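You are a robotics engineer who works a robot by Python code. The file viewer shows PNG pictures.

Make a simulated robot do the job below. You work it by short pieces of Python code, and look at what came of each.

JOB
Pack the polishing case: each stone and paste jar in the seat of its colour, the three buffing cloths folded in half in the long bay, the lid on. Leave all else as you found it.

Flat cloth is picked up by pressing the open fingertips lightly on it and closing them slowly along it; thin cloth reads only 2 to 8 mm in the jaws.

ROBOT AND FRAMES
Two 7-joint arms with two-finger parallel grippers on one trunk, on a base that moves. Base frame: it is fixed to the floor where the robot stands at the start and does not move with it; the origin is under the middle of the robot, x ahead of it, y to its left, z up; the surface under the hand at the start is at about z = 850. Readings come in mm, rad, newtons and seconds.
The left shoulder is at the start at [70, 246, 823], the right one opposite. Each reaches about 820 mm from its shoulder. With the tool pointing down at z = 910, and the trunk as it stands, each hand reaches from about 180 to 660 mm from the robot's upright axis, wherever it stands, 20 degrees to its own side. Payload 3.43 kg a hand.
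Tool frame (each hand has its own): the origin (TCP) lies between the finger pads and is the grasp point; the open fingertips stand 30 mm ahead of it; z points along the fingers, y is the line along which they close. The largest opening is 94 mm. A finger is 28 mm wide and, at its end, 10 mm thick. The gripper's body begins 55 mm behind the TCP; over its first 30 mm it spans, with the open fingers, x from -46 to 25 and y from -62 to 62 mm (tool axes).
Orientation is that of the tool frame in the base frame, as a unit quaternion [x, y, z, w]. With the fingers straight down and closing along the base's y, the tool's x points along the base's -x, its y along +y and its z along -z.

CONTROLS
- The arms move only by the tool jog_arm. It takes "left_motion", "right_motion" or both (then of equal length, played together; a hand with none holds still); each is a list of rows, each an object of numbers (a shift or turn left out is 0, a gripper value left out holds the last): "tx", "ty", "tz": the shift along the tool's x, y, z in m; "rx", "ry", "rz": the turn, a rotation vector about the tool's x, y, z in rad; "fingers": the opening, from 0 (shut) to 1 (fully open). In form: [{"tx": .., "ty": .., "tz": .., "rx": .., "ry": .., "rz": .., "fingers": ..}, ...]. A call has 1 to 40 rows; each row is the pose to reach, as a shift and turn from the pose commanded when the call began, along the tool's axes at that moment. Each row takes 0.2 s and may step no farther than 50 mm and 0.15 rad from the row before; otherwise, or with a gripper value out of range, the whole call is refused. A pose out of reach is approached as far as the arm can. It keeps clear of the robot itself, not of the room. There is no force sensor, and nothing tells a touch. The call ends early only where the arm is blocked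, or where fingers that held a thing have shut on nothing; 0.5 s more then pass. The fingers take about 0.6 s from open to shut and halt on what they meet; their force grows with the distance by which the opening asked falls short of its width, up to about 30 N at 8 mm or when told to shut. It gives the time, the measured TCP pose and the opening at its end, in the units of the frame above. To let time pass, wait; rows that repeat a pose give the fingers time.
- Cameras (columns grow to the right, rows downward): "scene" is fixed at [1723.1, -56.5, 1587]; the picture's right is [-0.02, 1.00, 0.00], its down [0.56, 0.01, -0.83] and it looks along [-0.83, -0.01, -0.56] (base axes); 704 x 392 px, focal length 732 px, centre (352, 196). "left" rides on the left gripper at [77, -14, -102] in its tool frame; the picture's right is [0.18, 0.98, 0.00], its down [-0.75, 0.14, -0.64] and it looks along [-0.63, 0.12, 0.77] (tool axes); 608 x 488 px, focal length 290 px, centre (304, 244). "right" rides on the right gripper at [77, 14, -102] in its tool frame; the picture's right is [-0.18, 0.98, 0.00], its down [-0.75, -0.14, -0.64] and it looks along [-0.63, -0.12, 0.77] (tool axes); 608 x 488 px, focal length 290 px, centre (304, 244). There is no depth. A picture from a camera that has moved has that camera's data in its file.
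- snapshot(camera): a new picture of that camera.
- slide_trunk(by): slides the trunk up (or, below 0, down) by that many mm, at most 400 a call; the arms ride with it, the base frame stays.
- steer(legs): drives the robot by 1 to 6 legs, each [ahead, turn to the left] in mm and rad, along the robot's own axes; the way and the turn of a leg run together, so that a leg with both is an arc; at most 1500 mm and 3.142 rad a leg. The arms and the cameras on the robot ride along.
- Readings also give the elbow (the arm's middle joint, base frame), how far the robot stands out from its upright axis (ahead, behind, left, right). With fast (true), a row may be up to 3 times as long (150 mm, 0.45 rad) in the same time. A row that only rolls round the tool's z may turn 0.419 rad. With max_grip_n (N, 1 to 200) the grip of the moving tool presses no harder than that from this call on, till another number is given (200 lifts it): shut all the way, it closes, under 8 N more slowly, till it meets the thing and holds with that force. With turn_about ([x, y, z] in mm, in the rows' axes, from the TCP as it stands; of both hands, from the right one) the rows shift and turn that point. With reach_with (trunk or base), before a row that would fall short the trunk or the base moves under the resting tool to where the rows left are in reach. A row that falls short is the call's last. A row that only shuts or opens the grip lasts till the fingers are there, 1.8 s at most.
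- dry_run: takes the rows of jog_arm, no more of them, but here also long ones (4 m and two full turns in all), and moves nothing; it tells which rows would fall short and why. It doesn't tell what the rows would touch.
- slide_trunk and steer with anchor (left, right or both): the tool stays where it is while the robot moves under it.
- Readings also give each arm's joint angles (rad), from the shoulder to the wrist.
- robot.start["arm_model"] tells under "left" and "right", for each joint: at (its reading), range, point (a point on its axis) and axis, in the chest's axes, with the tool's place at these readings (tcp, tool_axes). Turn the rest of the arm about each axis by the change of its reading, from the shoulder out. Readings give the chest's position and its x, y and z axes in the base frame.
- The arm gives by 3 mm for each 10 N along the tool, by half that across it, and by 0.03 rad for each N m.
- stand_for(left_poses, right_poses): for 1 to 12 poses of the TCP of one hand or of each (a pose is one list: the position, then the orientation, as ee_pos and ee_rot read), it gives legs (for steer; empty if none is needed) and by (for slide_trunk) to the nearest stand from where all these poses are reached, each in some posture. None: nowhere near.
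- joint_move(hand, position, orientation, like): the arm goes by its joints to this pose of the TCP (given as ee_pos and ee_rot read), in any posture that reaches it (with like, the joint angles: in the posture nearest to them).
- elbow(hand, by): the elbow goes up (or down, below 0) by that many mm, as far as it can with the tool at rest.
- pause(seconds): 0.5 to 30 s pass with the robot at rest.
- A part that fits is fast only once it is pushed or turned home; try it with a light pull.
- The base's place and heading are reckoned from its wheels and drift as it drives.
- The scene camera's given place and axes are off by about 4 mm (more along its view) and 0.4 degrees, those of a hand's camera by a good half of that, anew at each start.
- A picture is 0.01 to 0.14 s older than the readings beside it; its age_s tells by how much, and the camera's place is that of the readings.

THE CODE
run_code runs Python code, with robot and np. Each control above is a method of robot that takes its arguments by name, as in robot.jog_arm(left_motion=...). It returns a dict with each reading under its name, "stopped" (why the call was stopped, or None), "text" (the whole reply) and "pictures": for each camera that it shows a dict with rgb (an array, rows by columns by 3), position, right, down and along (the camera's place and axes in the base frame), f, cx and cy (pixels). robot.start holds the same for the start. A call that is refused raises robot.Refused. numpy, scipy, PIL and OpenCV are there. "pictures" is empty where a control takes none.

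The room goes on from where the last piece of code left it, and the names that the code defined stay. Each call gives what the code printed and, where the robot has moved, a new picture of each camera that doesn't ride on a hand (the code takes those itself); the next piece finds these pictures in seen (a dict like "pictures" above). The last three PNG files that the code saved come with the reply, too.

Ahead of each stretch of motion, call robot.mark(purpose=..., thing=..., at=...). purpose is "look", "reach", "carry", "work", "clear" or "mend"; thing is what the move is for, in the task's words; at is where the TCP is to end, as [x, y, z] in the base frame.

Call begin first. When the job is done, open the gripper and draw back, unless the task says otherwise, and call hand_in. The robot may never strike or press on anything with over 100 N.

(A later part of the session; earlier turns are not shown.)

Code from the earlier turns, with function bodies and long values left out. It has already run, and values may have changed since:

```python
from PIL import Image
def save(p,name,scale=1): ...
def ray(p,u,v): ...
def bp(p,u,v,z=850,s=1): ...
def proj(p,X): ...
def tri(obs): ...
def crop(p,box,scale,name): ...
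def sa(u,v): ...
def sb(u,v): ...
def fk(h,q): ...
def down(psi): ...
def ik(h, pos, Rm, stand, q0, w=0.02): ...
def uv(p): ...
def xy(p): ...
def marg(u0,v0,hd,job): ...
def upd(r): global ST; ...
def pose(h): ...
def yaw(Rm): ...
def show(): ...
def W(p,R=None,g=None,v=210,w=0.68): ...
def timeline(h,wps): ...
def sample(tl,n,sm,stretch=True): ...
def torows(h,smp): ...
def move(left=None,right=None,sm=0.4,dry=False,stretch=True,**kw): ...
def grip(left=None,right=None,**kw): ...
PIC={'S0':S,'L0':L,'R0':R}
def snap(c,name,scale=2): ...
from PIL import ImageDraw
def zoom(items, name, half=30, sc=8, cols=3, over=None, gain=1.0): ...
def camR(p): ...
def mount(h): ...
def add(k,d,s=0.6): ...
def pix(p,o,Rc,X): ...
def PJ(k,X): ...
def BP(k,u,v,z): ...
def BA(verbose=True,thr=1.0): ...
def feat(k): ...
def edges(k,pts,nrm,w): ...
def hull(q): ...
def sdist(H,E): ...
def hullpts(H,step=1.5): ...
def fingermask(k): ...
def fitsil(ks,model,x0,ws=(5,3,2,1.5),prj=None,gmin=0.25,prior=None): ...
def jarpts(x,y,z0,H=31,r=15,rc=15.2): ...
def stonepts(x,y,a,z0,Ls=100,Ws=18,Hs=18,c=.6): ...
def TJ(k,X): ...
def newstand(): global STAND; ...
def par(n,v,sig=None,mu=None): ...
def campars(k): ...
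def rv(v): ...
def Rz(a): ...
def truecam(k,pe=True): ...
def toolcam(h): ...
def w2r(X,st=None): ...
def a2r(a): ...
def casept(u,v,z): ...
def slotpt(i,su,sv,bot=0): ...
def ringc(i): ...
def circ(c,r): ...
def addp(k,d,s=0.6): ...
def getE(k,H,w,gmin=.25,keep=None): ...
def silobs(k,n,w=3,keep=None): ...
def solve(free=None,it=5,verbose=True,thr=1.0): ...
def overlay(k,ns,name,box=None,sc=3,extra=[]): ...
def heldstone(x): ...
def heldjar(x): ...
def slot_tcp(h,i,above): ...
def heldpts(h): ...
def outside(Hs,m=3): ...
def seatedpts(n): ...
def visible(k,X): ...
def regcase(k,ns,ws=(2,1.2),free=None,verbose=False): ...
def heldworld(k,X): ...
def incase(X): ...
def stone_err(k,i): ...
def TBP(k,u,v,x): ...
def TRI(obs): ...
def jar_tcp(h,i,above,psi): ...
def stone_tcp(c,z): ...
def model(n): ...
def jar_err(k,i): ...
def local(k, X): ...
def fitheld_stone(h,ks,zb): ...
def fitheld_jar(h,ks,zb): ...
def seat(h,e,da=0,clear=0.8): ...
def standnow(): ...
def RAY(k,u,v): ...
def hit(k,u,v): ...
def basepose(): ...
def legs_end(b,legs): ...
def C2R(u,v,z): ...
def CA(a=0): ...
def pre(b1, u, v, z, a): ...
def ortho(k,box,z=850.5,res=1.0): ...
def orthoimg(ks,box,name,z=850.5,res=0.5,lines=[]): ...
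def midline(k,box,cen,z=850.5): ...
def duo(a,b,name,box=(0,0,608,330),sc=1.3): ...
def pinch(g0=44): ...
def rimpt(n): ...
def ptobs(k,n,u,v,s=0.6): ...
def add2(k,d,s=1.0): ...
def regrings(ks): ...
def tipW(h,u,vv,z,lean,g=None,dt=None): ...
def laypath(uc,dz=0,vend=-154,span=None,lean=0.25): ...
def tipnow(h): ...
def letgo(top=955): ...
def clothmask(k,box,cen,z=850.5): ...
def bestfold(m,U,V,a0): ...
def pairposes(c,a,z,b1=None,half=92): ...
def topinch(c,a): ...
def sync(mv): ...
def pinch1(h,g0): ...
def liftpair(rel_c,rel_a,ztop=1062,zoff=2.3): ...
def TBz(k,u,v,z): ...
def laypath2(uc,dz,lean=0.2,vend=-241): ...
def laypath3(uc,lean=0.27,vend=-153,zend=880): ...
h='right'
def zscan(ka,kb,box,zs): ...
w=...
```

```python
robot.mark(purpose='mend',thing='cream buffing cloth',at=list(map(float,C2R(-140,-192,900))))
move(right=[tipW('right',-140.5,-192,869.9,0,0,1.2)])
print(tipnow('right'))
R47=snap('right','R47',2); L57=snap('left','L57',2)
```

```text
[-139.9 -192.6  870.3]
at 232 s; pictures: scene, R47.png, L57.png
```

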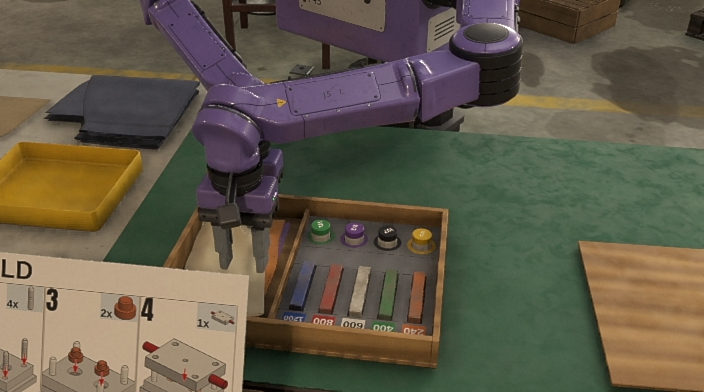

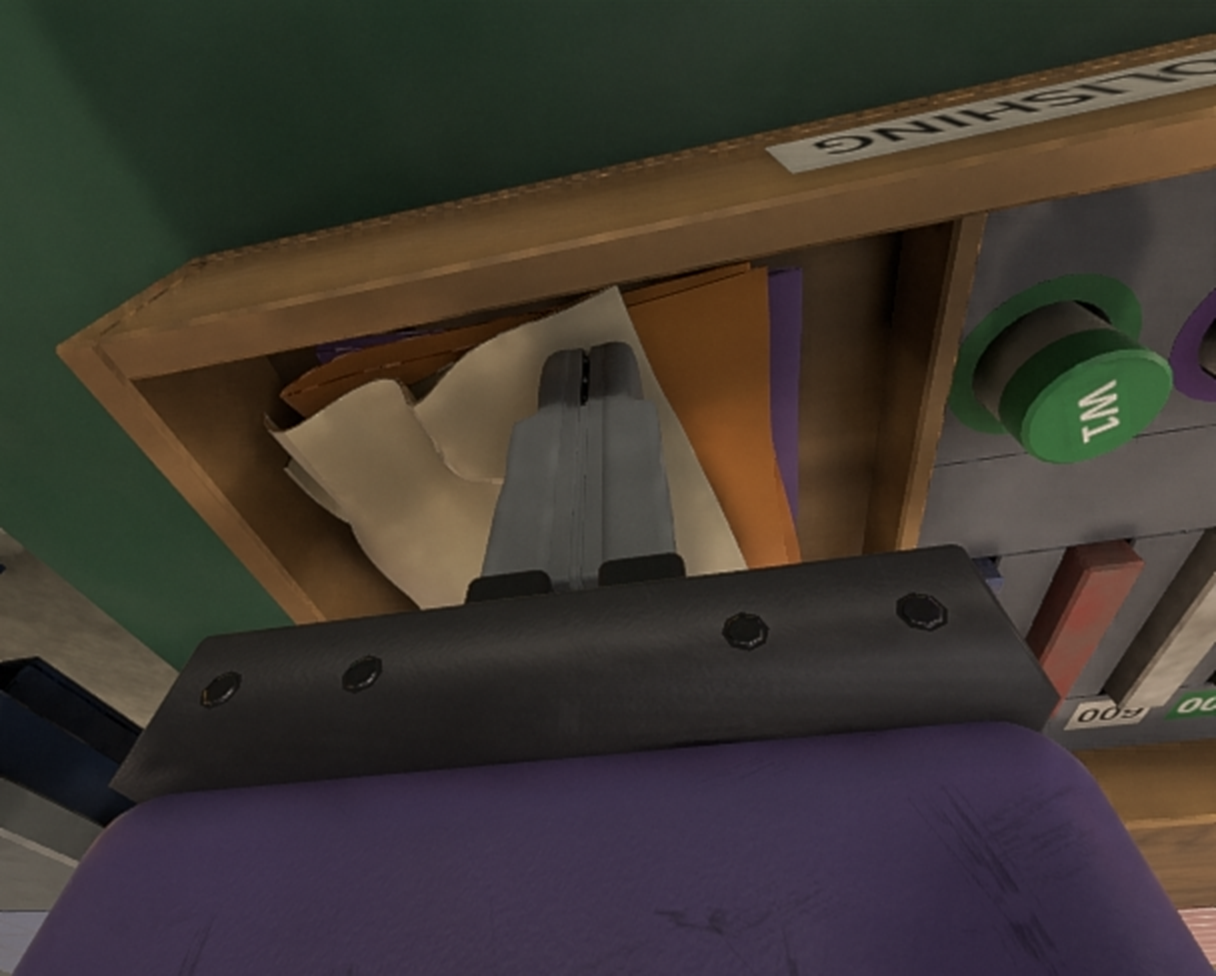

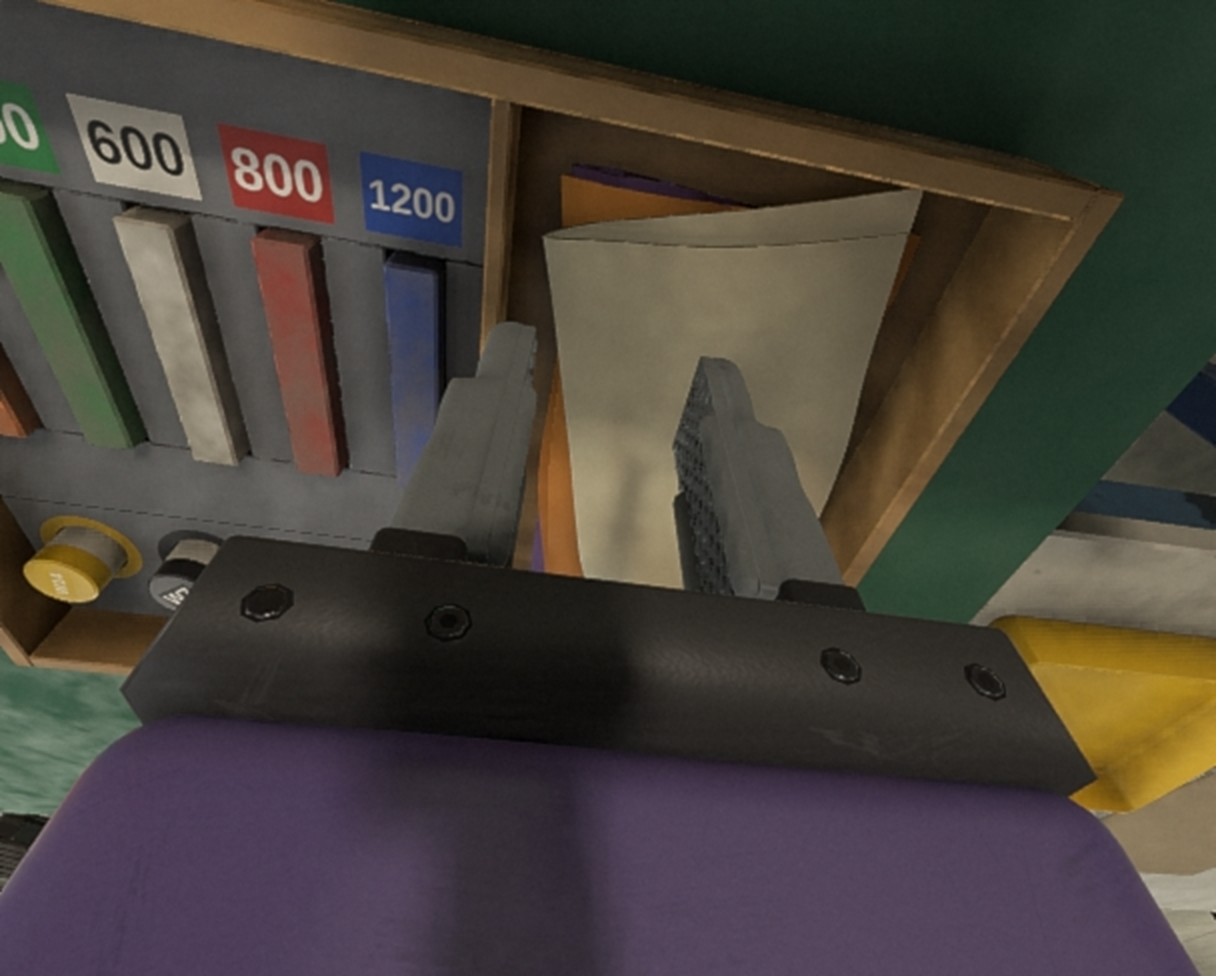

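```python
robot.mark(purpose='mend',thing='cream buffing cloth',at=list(map(float,C2R(-134,-165,900))))
move(right=[tipW('right',-134,-165,869.6,0,0,1.4)])
print(tipnow('right'))
R48=snap('right','R48',2); L58=snap('left','L58',2)
```

```text
[-134.4 -164.9  869.6]
at 234 s; pictures: scene, R48.png, L58.png
```

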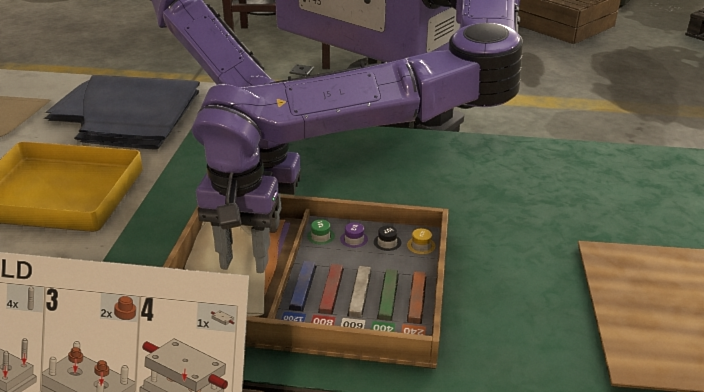

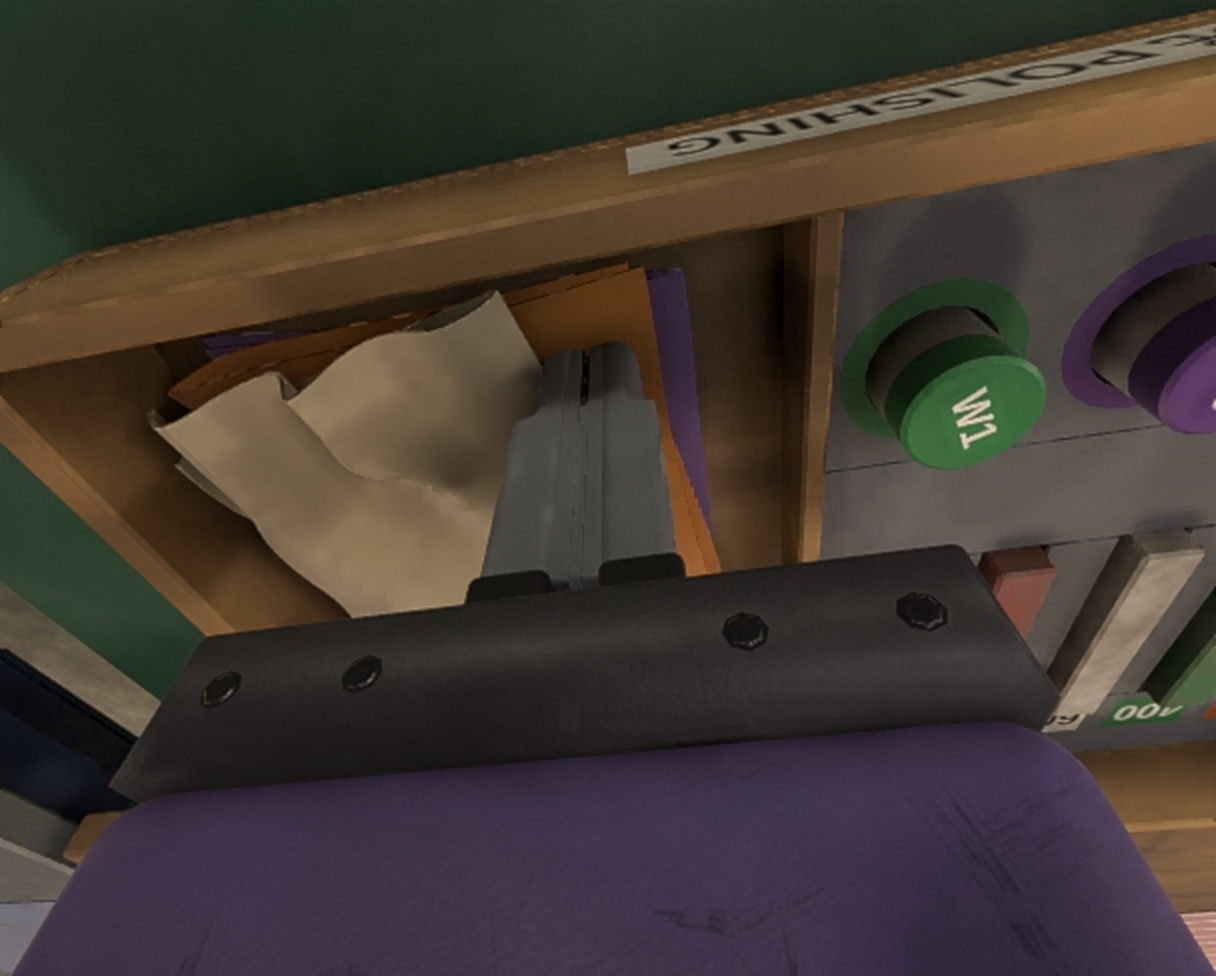

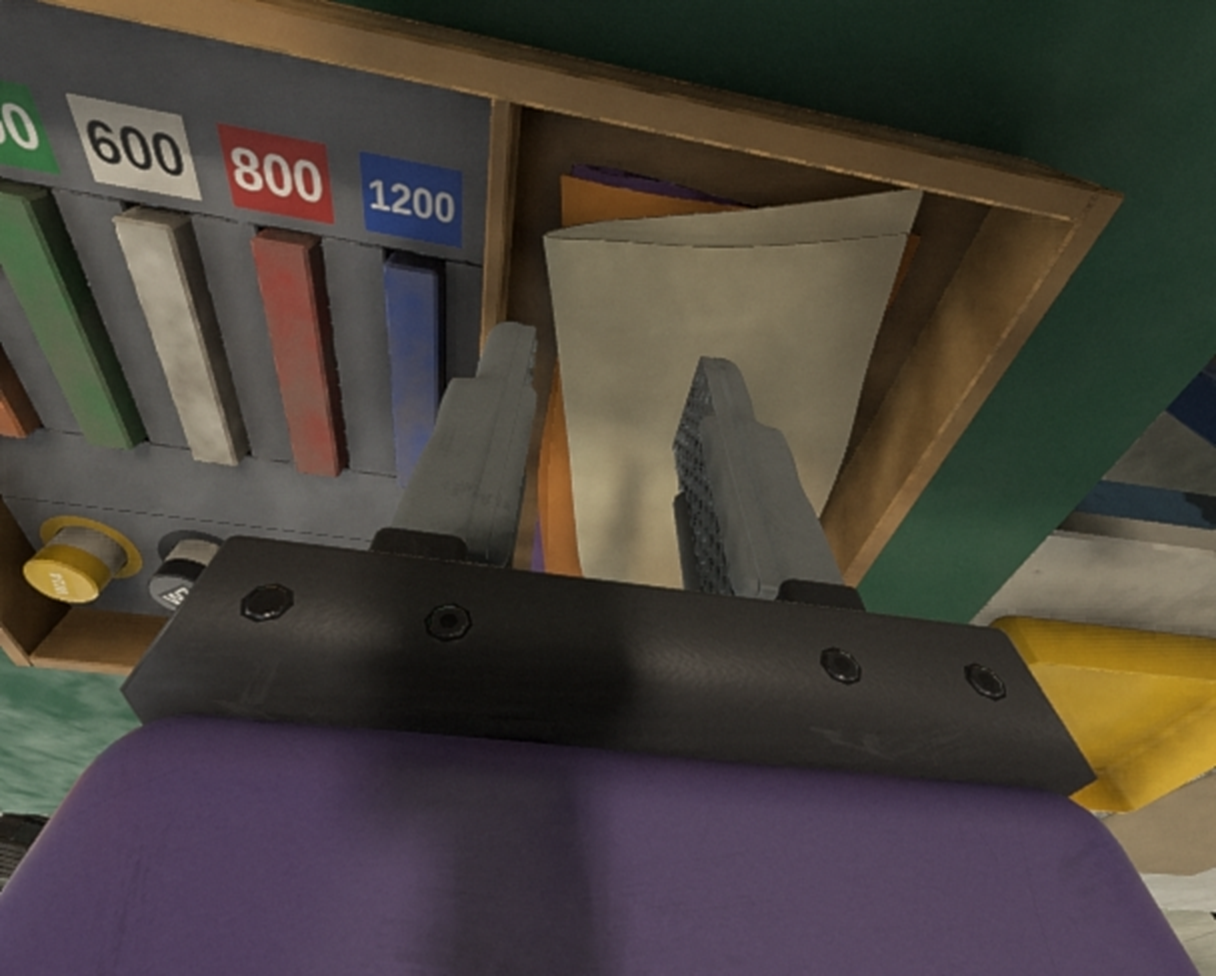

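```python
def cz(k,box,s=5):
    im=Image.fromarray(PIC[k]['rgb']).crop([b//2 for b in box]); im=im.resize((im.width*s,im.height*s),Image.BICUBIC)
    a=np.asarray(im).astype(float); a=np.clip((a/255)**0.8*1.3*255,0,255).astype(np.uint8); im=Image.fromarray(a); d=ImageDraw.Draw(im)
    for x in range((box[0]//50+1)*50,box[2],50): d.line([(x-box[0])*s/2,0,(x-box[0])*s/2,8],fill='yellow'); d.text(((x-box[0])*s/2+2,8),str(x),fill='yellow')
    for y in range((box[1]//50+1)*50,box[3],50): d.line([0,(y-box[1])*s/2,8,(y-box[1])*s/2],fill='yellow'); d.text((10,(y-box[1])*s/2-5),str(y),fill='yellow')
    return im
cz('R47',(230,240,830,640),5).save('a.png'); cz('R48',(110,240,710,640),5).save('b.png')
orthoimg(['R47','R48','L58'],(-190,120,-300,-100),'c.png',z=871,res=0.5)
```

```text
at 234 s; pictures: a.png, b.png, c.png
```

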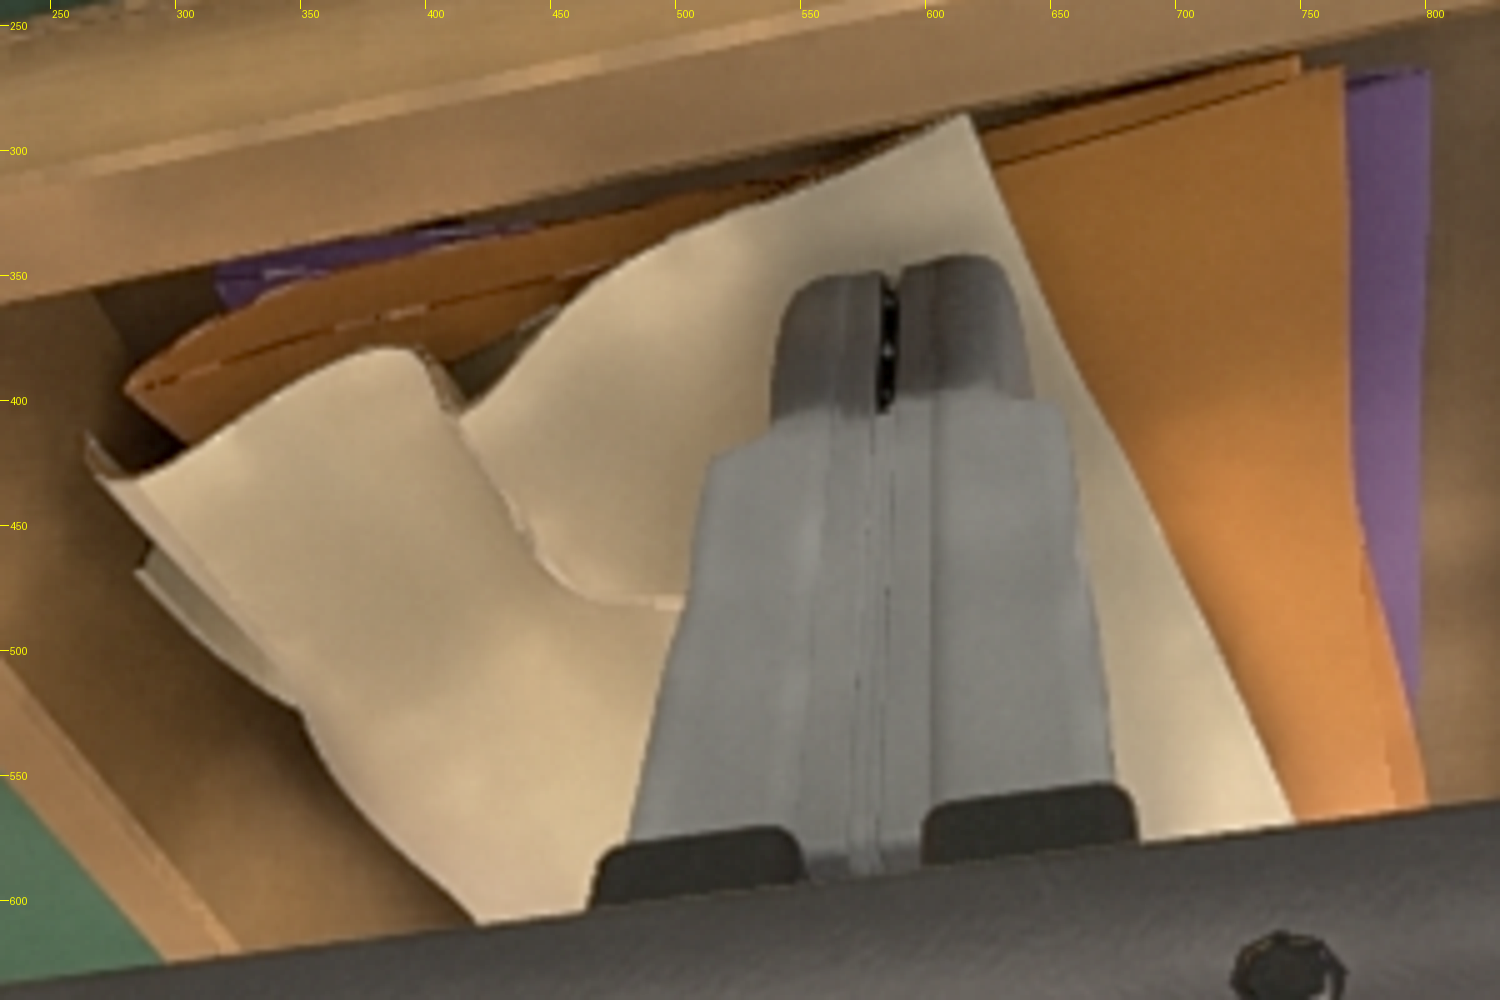

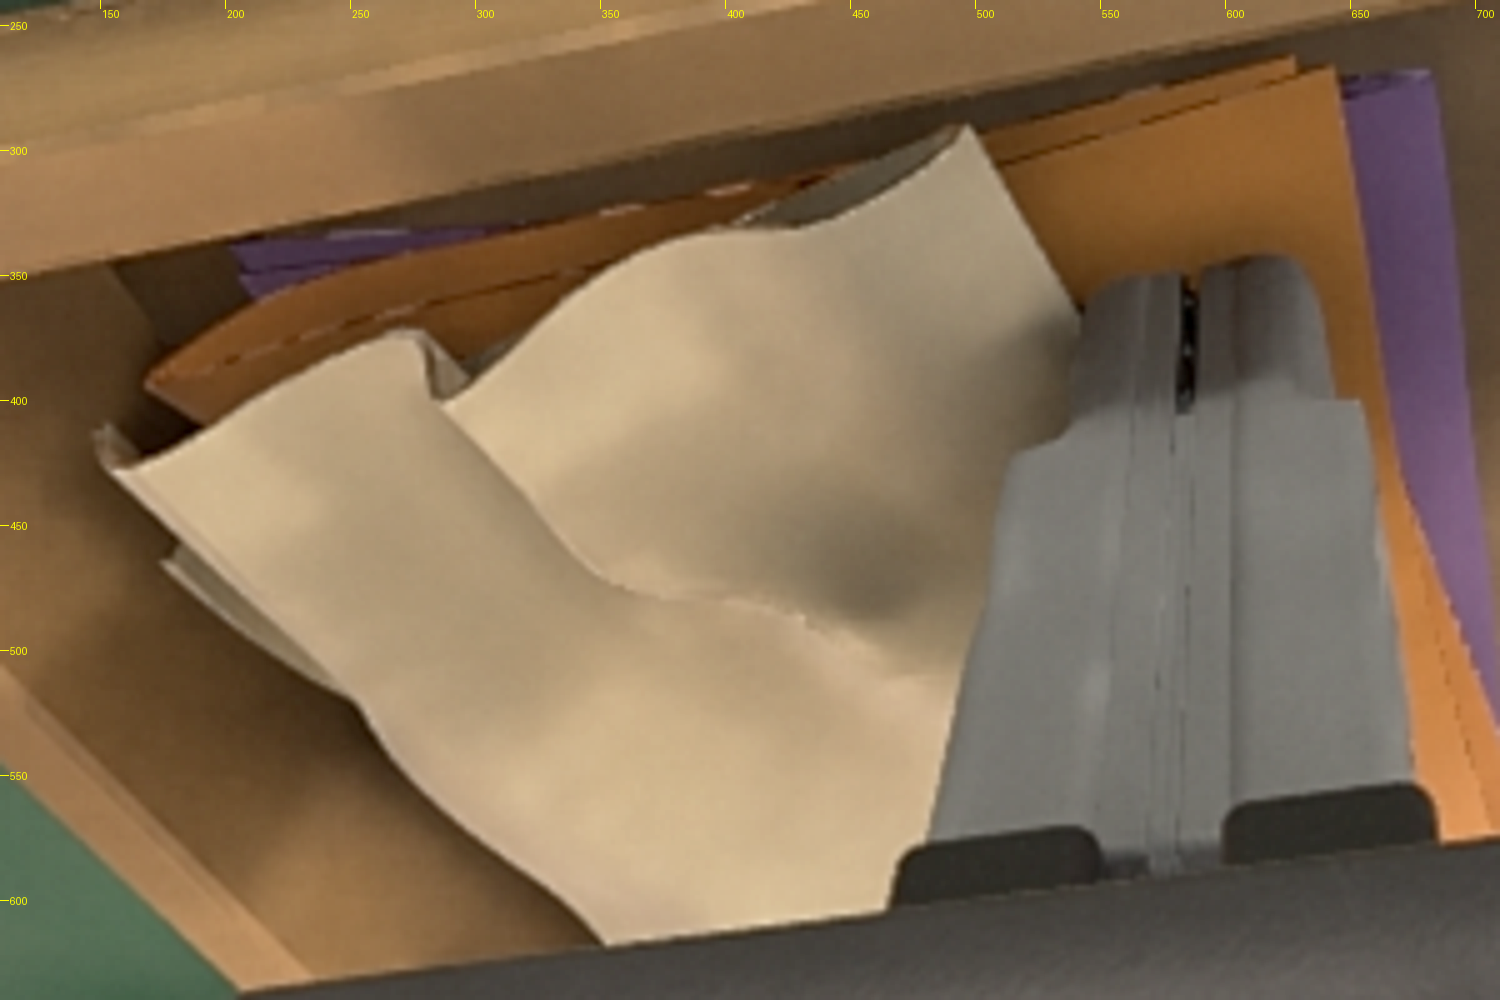

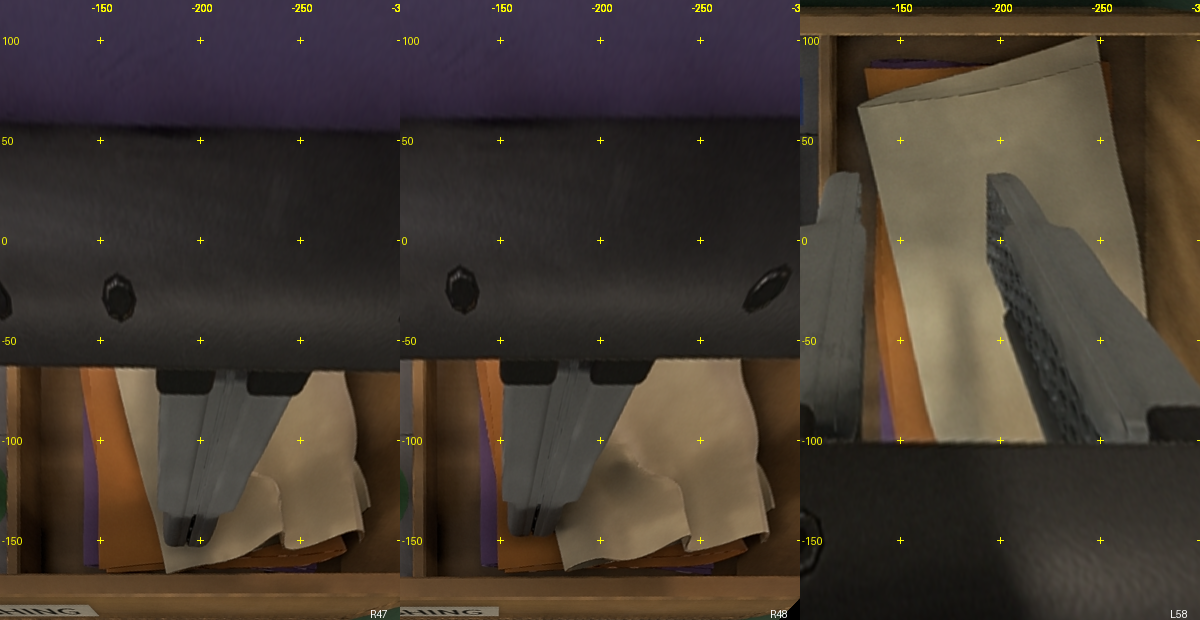

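```python
robot.mark(purpose='mend',thing='cream buffing cloth',at=list(map(float,C2R(-138,-173,899))))
move(right=[tipW('right',-135,-166,882,0,0,0.3),tipW('right',-141,-195,882,0,0,0.45),tipW('right',-141,-196,868.8,0,0,0.6),tipW('right',-141,-196,868.8,0,0,0.2),tipW('right',-138,-173,868.6,0,0,1.2)])
print(tipnow('right'))
R49=snap('right','R49',2); L59=snap('left','L59',0)
orthoimg(['R48','R49','L59'],(-190,120,-300,-100),'c.png',z=871,res=0.5)
```

```text
[-138.2 -172.6  868.8]
at 238 s; pictures: scene, R49.png, c.png
```

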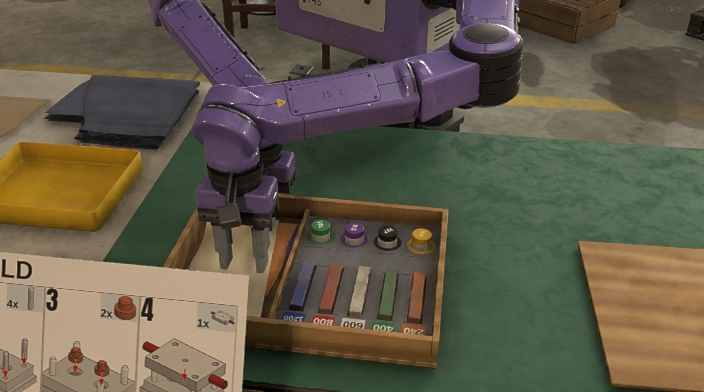

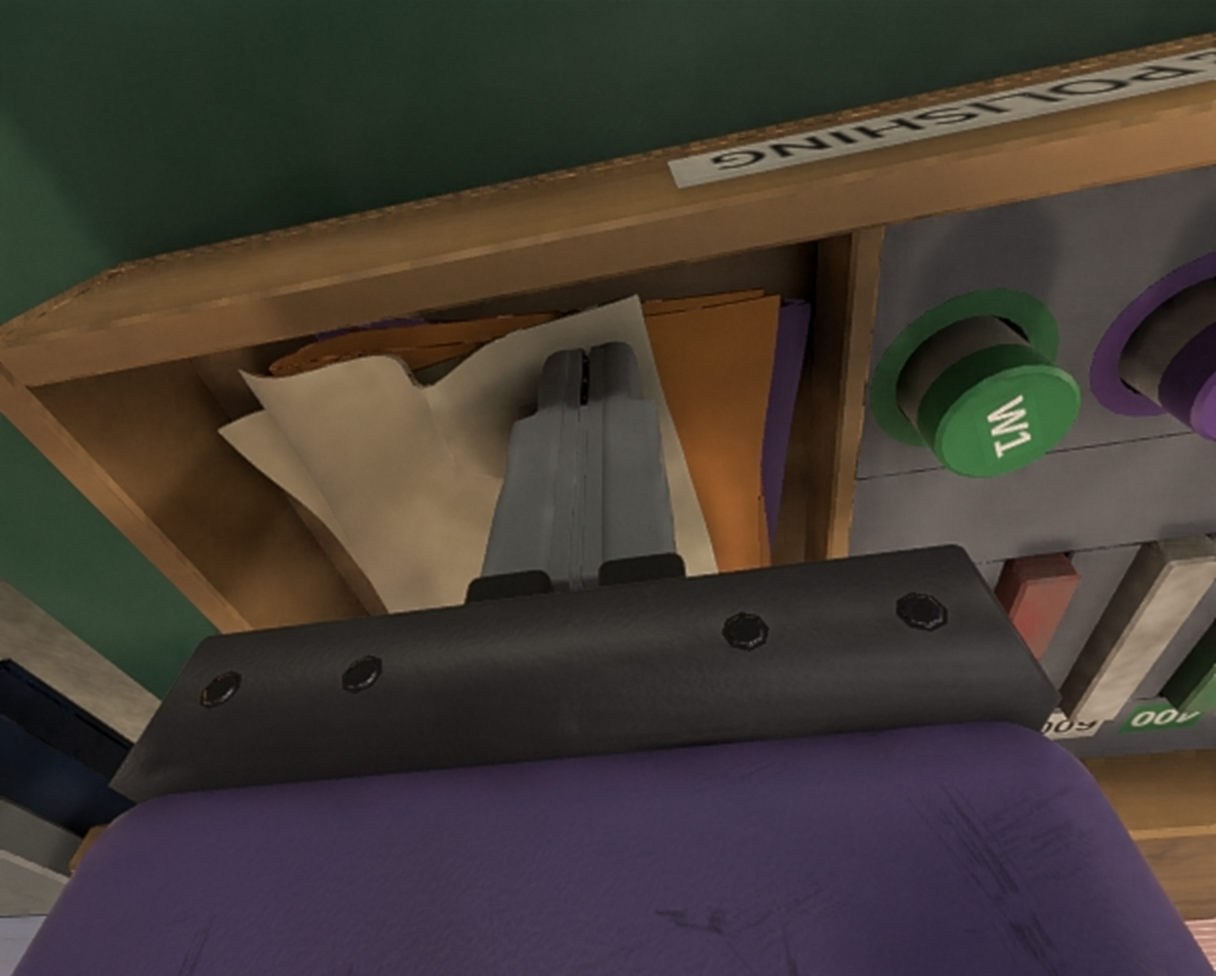

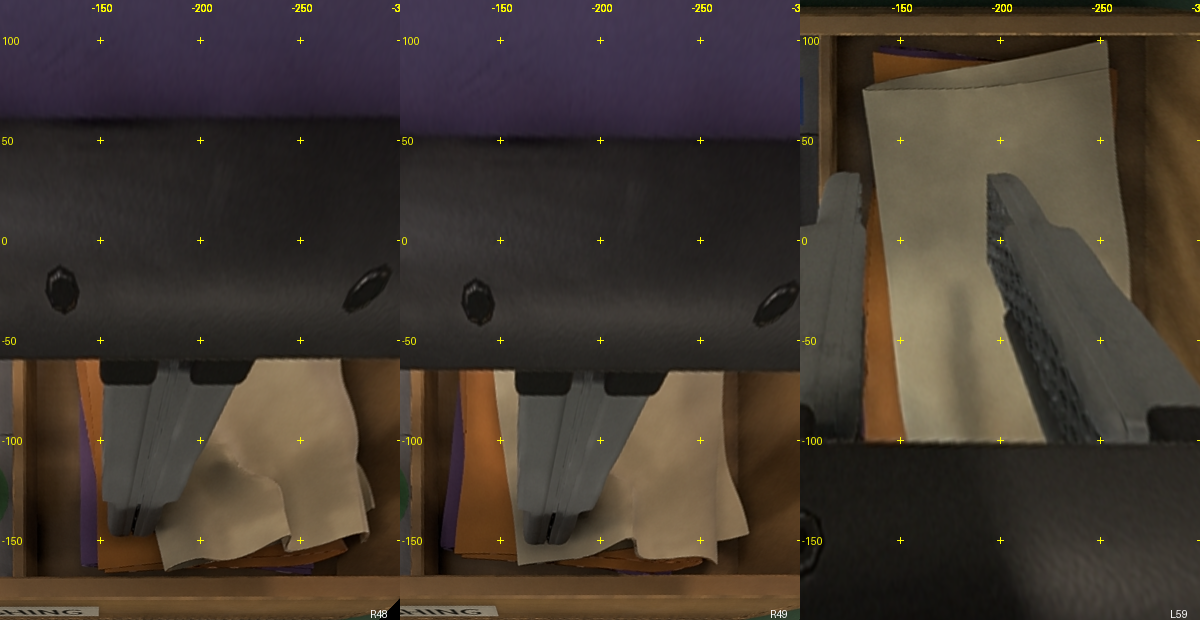

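```python
robot.mark(purpose='mend',thing='cream buffing cloth',at=list(map(float,C2R(-138,-160,899))))
move(right=[tipW('right',-138,-173,869.4,0,0,0.3),tipW('right',-138,-160,869.4,0,0,0.9)])
print(tipnow('right'))
R50=snap('right','R50',2); L60=snap('left','L60',0)
orthoimg(['R49','R50','L60'],(-190,120,-300,-100),'c.png',z=871,res=0.5)
```

```text
[-137.6 -159.8  868.9]
at 240 s; pictures: scene, R50.png, c.png
```

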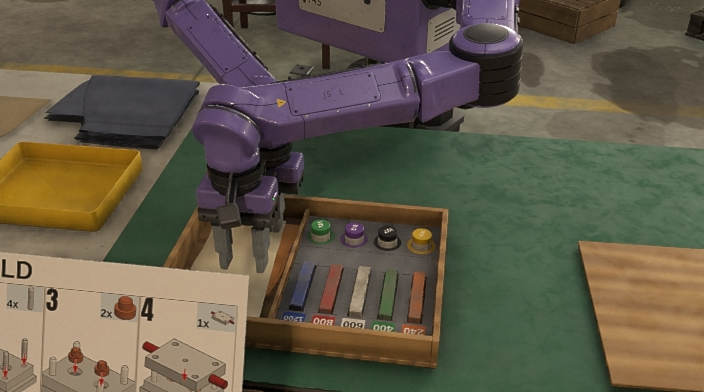

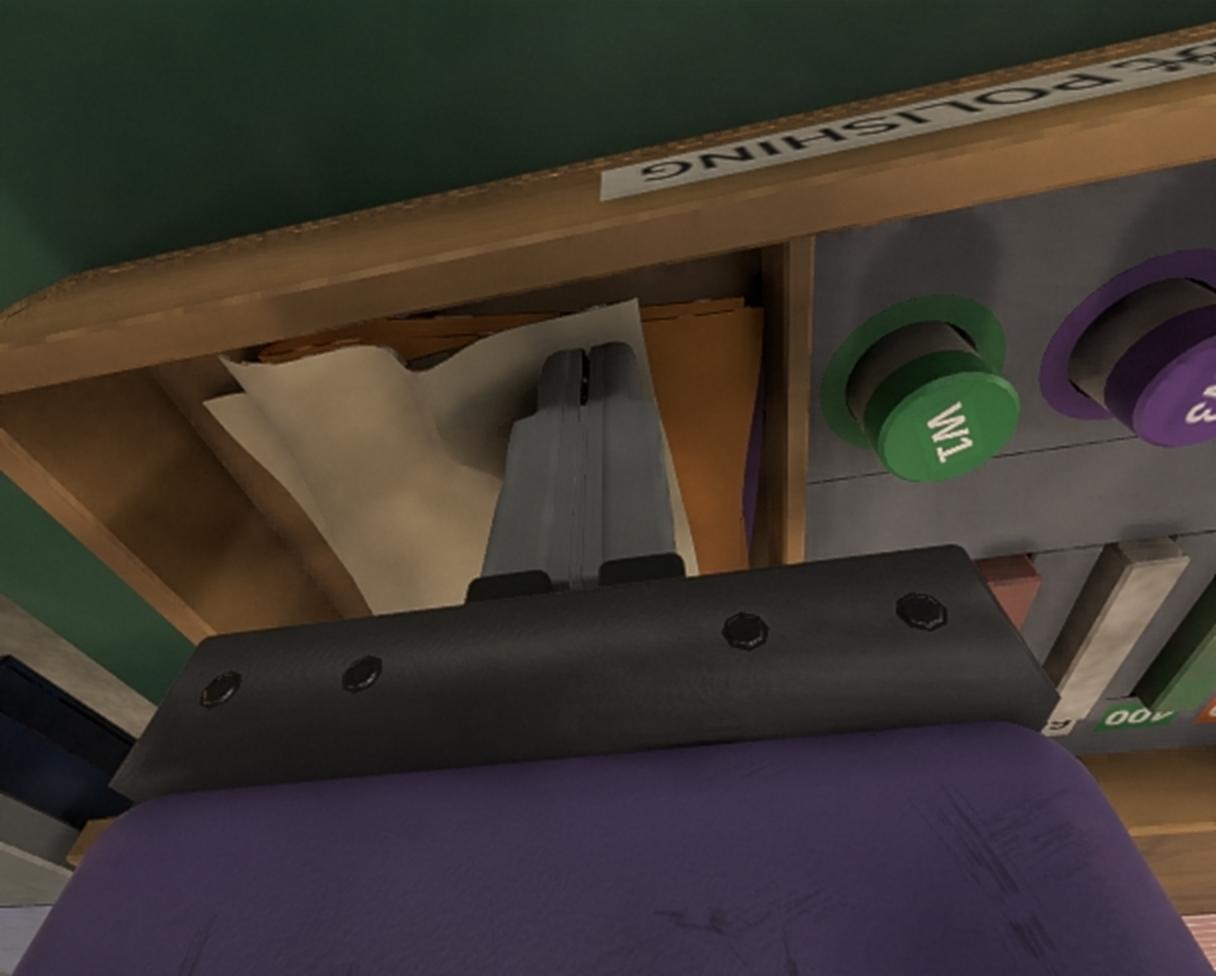

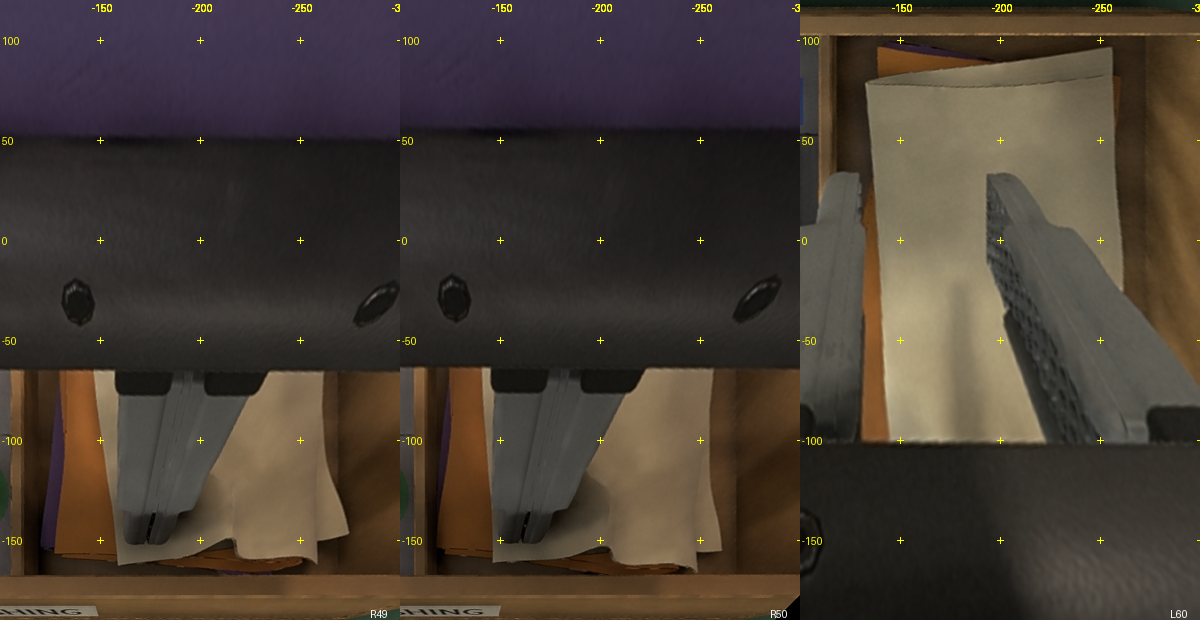

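```python
robot.mark(purpose='mend',thing='cream buffing cloth',at=list(map(float,C2R(-138,-215,930))))
move(right=[tipW('right',-138,-160,885,0,0,0.4),tipW('right',-138,-180,900,0,0,0.3),tipW('right',-138,-222,900,0,0,0.5)])
print(tipnow('right'))
R51=snap('right','R51',2); L61=snap('left','L61',0); S46=snap('scene','S46',0)
cz('R51',(300,220,1000,660),4).save('a.png')
orthoimg(['R50','R51','L61'],(-190,120,-300,-100),'c.png',z=871,res=0.5)
```

```text
[-138.3 -221.9  900. ]
at 242 s; pictures: scene, R51.png, a.png, c.png
```

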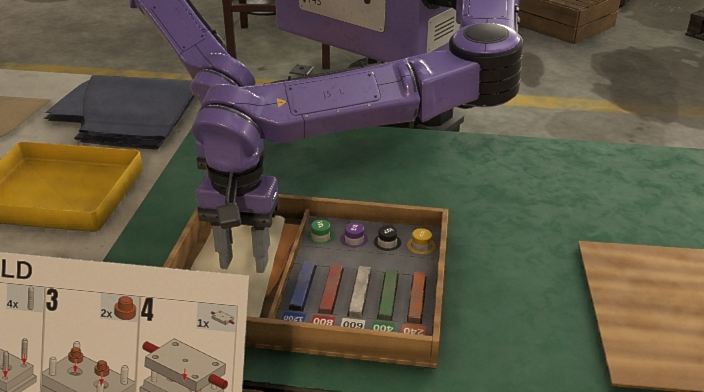

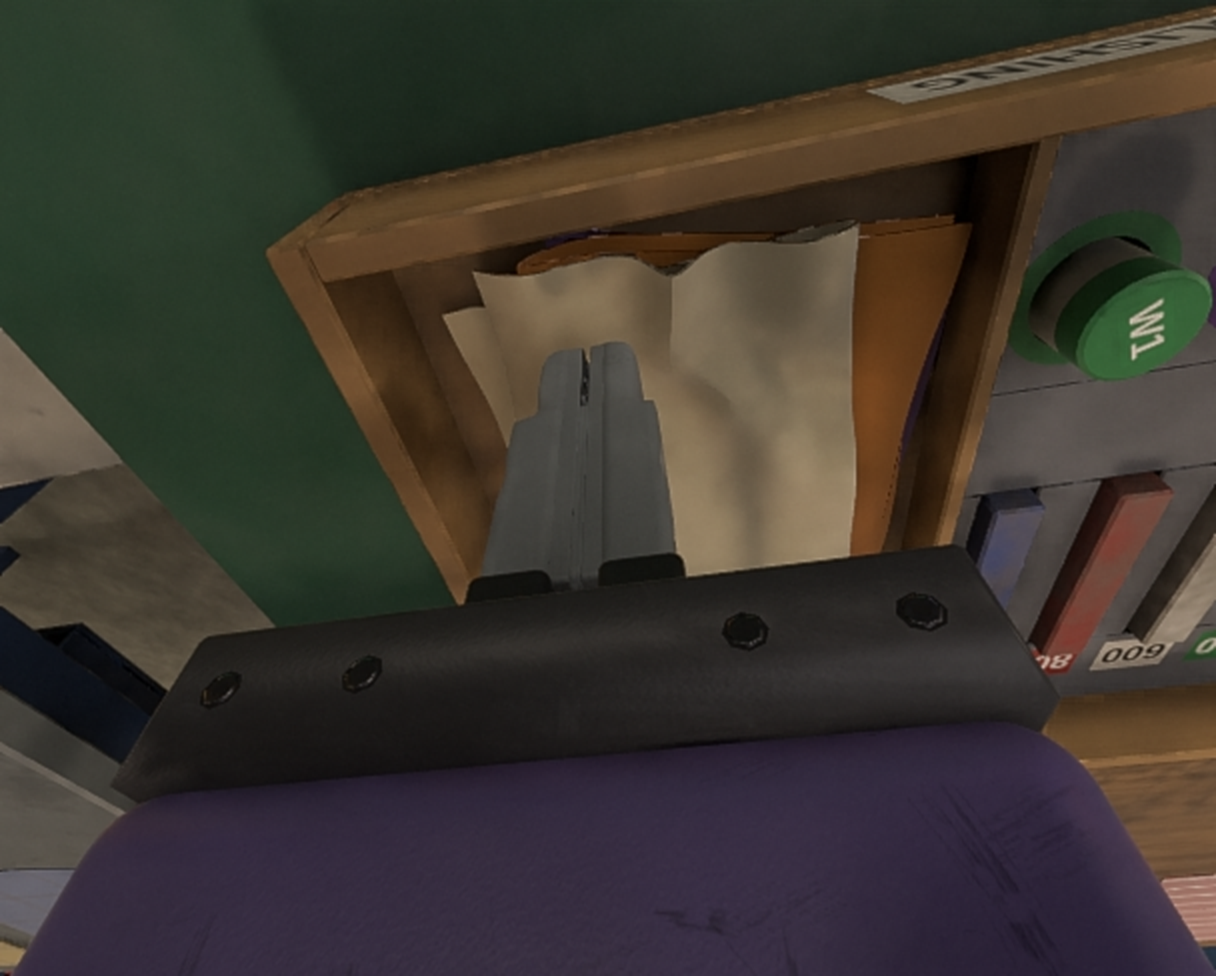

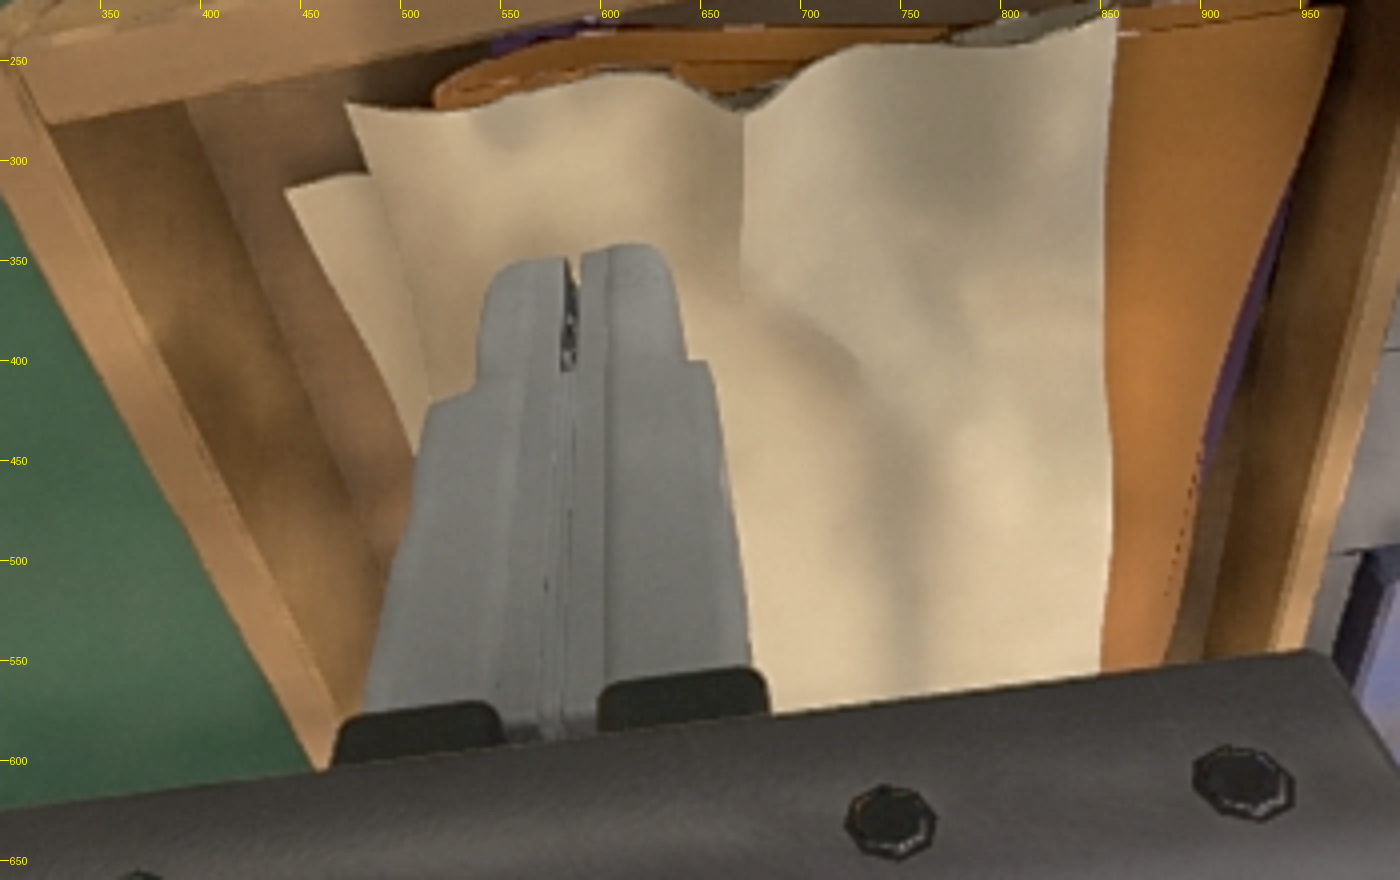

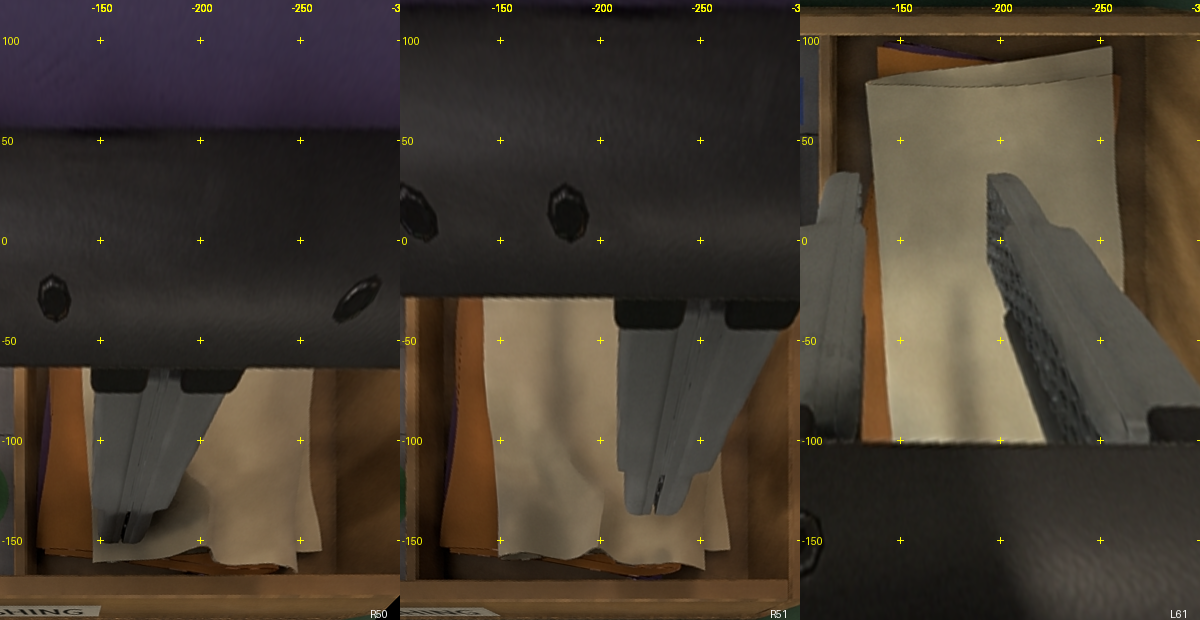

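```python
robot.mark(purpose='mend',thing='cream buffing cloth',at=list(map(float,C2R(-142,-212,903))))
move(right=[tipW('right',-140,-182,897,0,0,0.5),tipW('right',-142,-178,873.5,0,0,0.5)])
R52=snap('right','R52',0); print(tipnow('right'))
cz('R52',(150,240,750,640),4).save('a.png')
```

```text
[-141.8 -178.2  873.9]
at 244 s; pictures: scene, a.png
```

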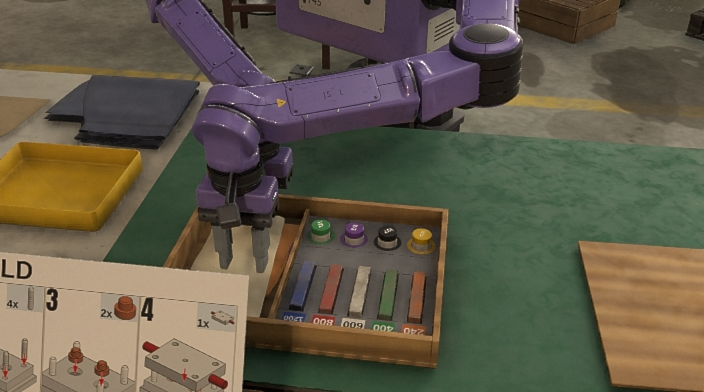

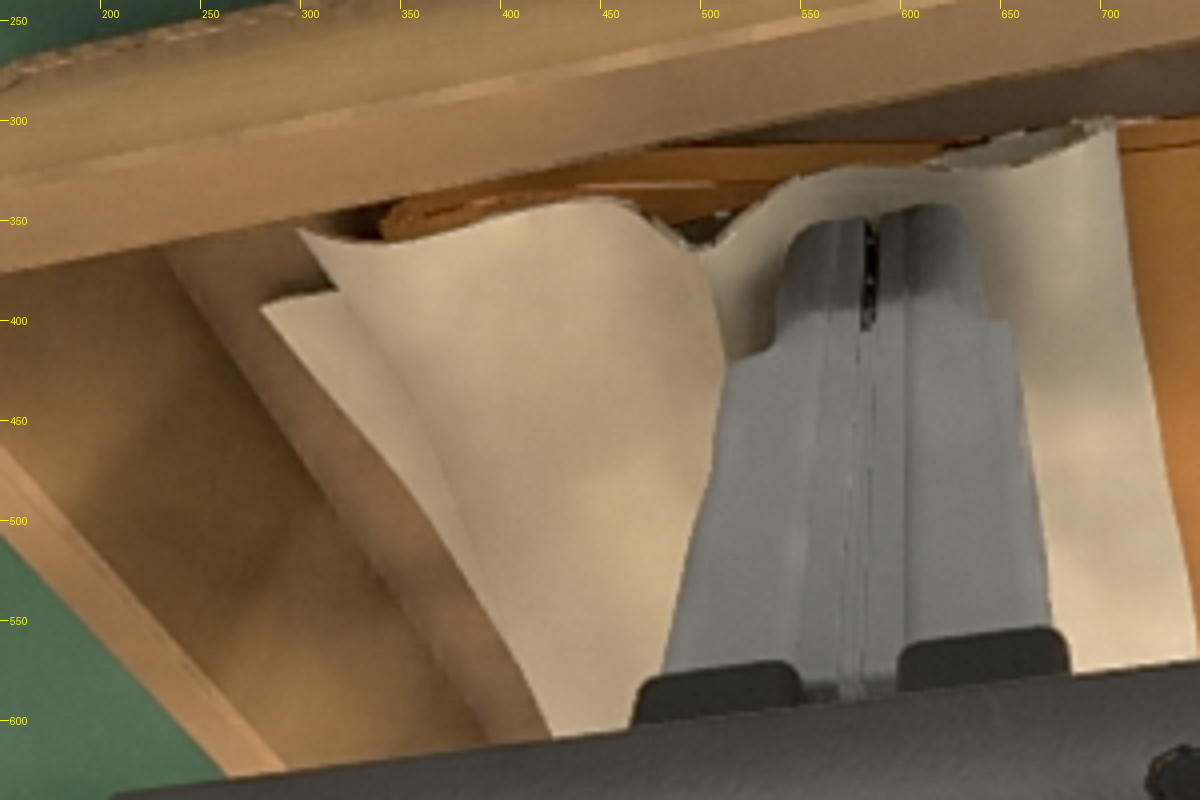

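```python
for n,a,b in [('ridge',(672,275),(499,364)),('tophem',(473,271),(298,354)),('bothem',(443,315),(280,394)),('fold',(858,222),(707,298)),('orangefold',(517,268),(339,350))]:
    X,e=TRI([('R51',a[0]/2,a[1]/2),('R52',b[0]/2,b[1]/2)]); print(n,incase(X).round(1),e)
```

```text
ridge [-157.6 -199.1  881. ] [0.0, 0.0]
tophem [-164.1 -252.9  868.1] [0.1, 0.1]
bothem [-151.8 -267.4  863.3] [0.1, 0.1]
fold [-157.6 -147.9  866.3] [0.5, 0.5]
orangefold [-164.1 -239.9  871.6] [0.3, 0.3]
at 244 s; pictures: none, as the robot has not moved
```

```python
move(right=[tipW('right',-141,-209,873.5,0,0,1.3)])
R53=snap('right','R53',2); print(tipnow('right')); L62=snap('left','L62',0)
orthoimg(['R52','R53','L62'],(-190,120,-300,-100),'c.png',z=869,res=0.5)
```

```text
[-140.8 -209.   873.1]
at 246 s; pictures: scene, R53.png, c.png
```

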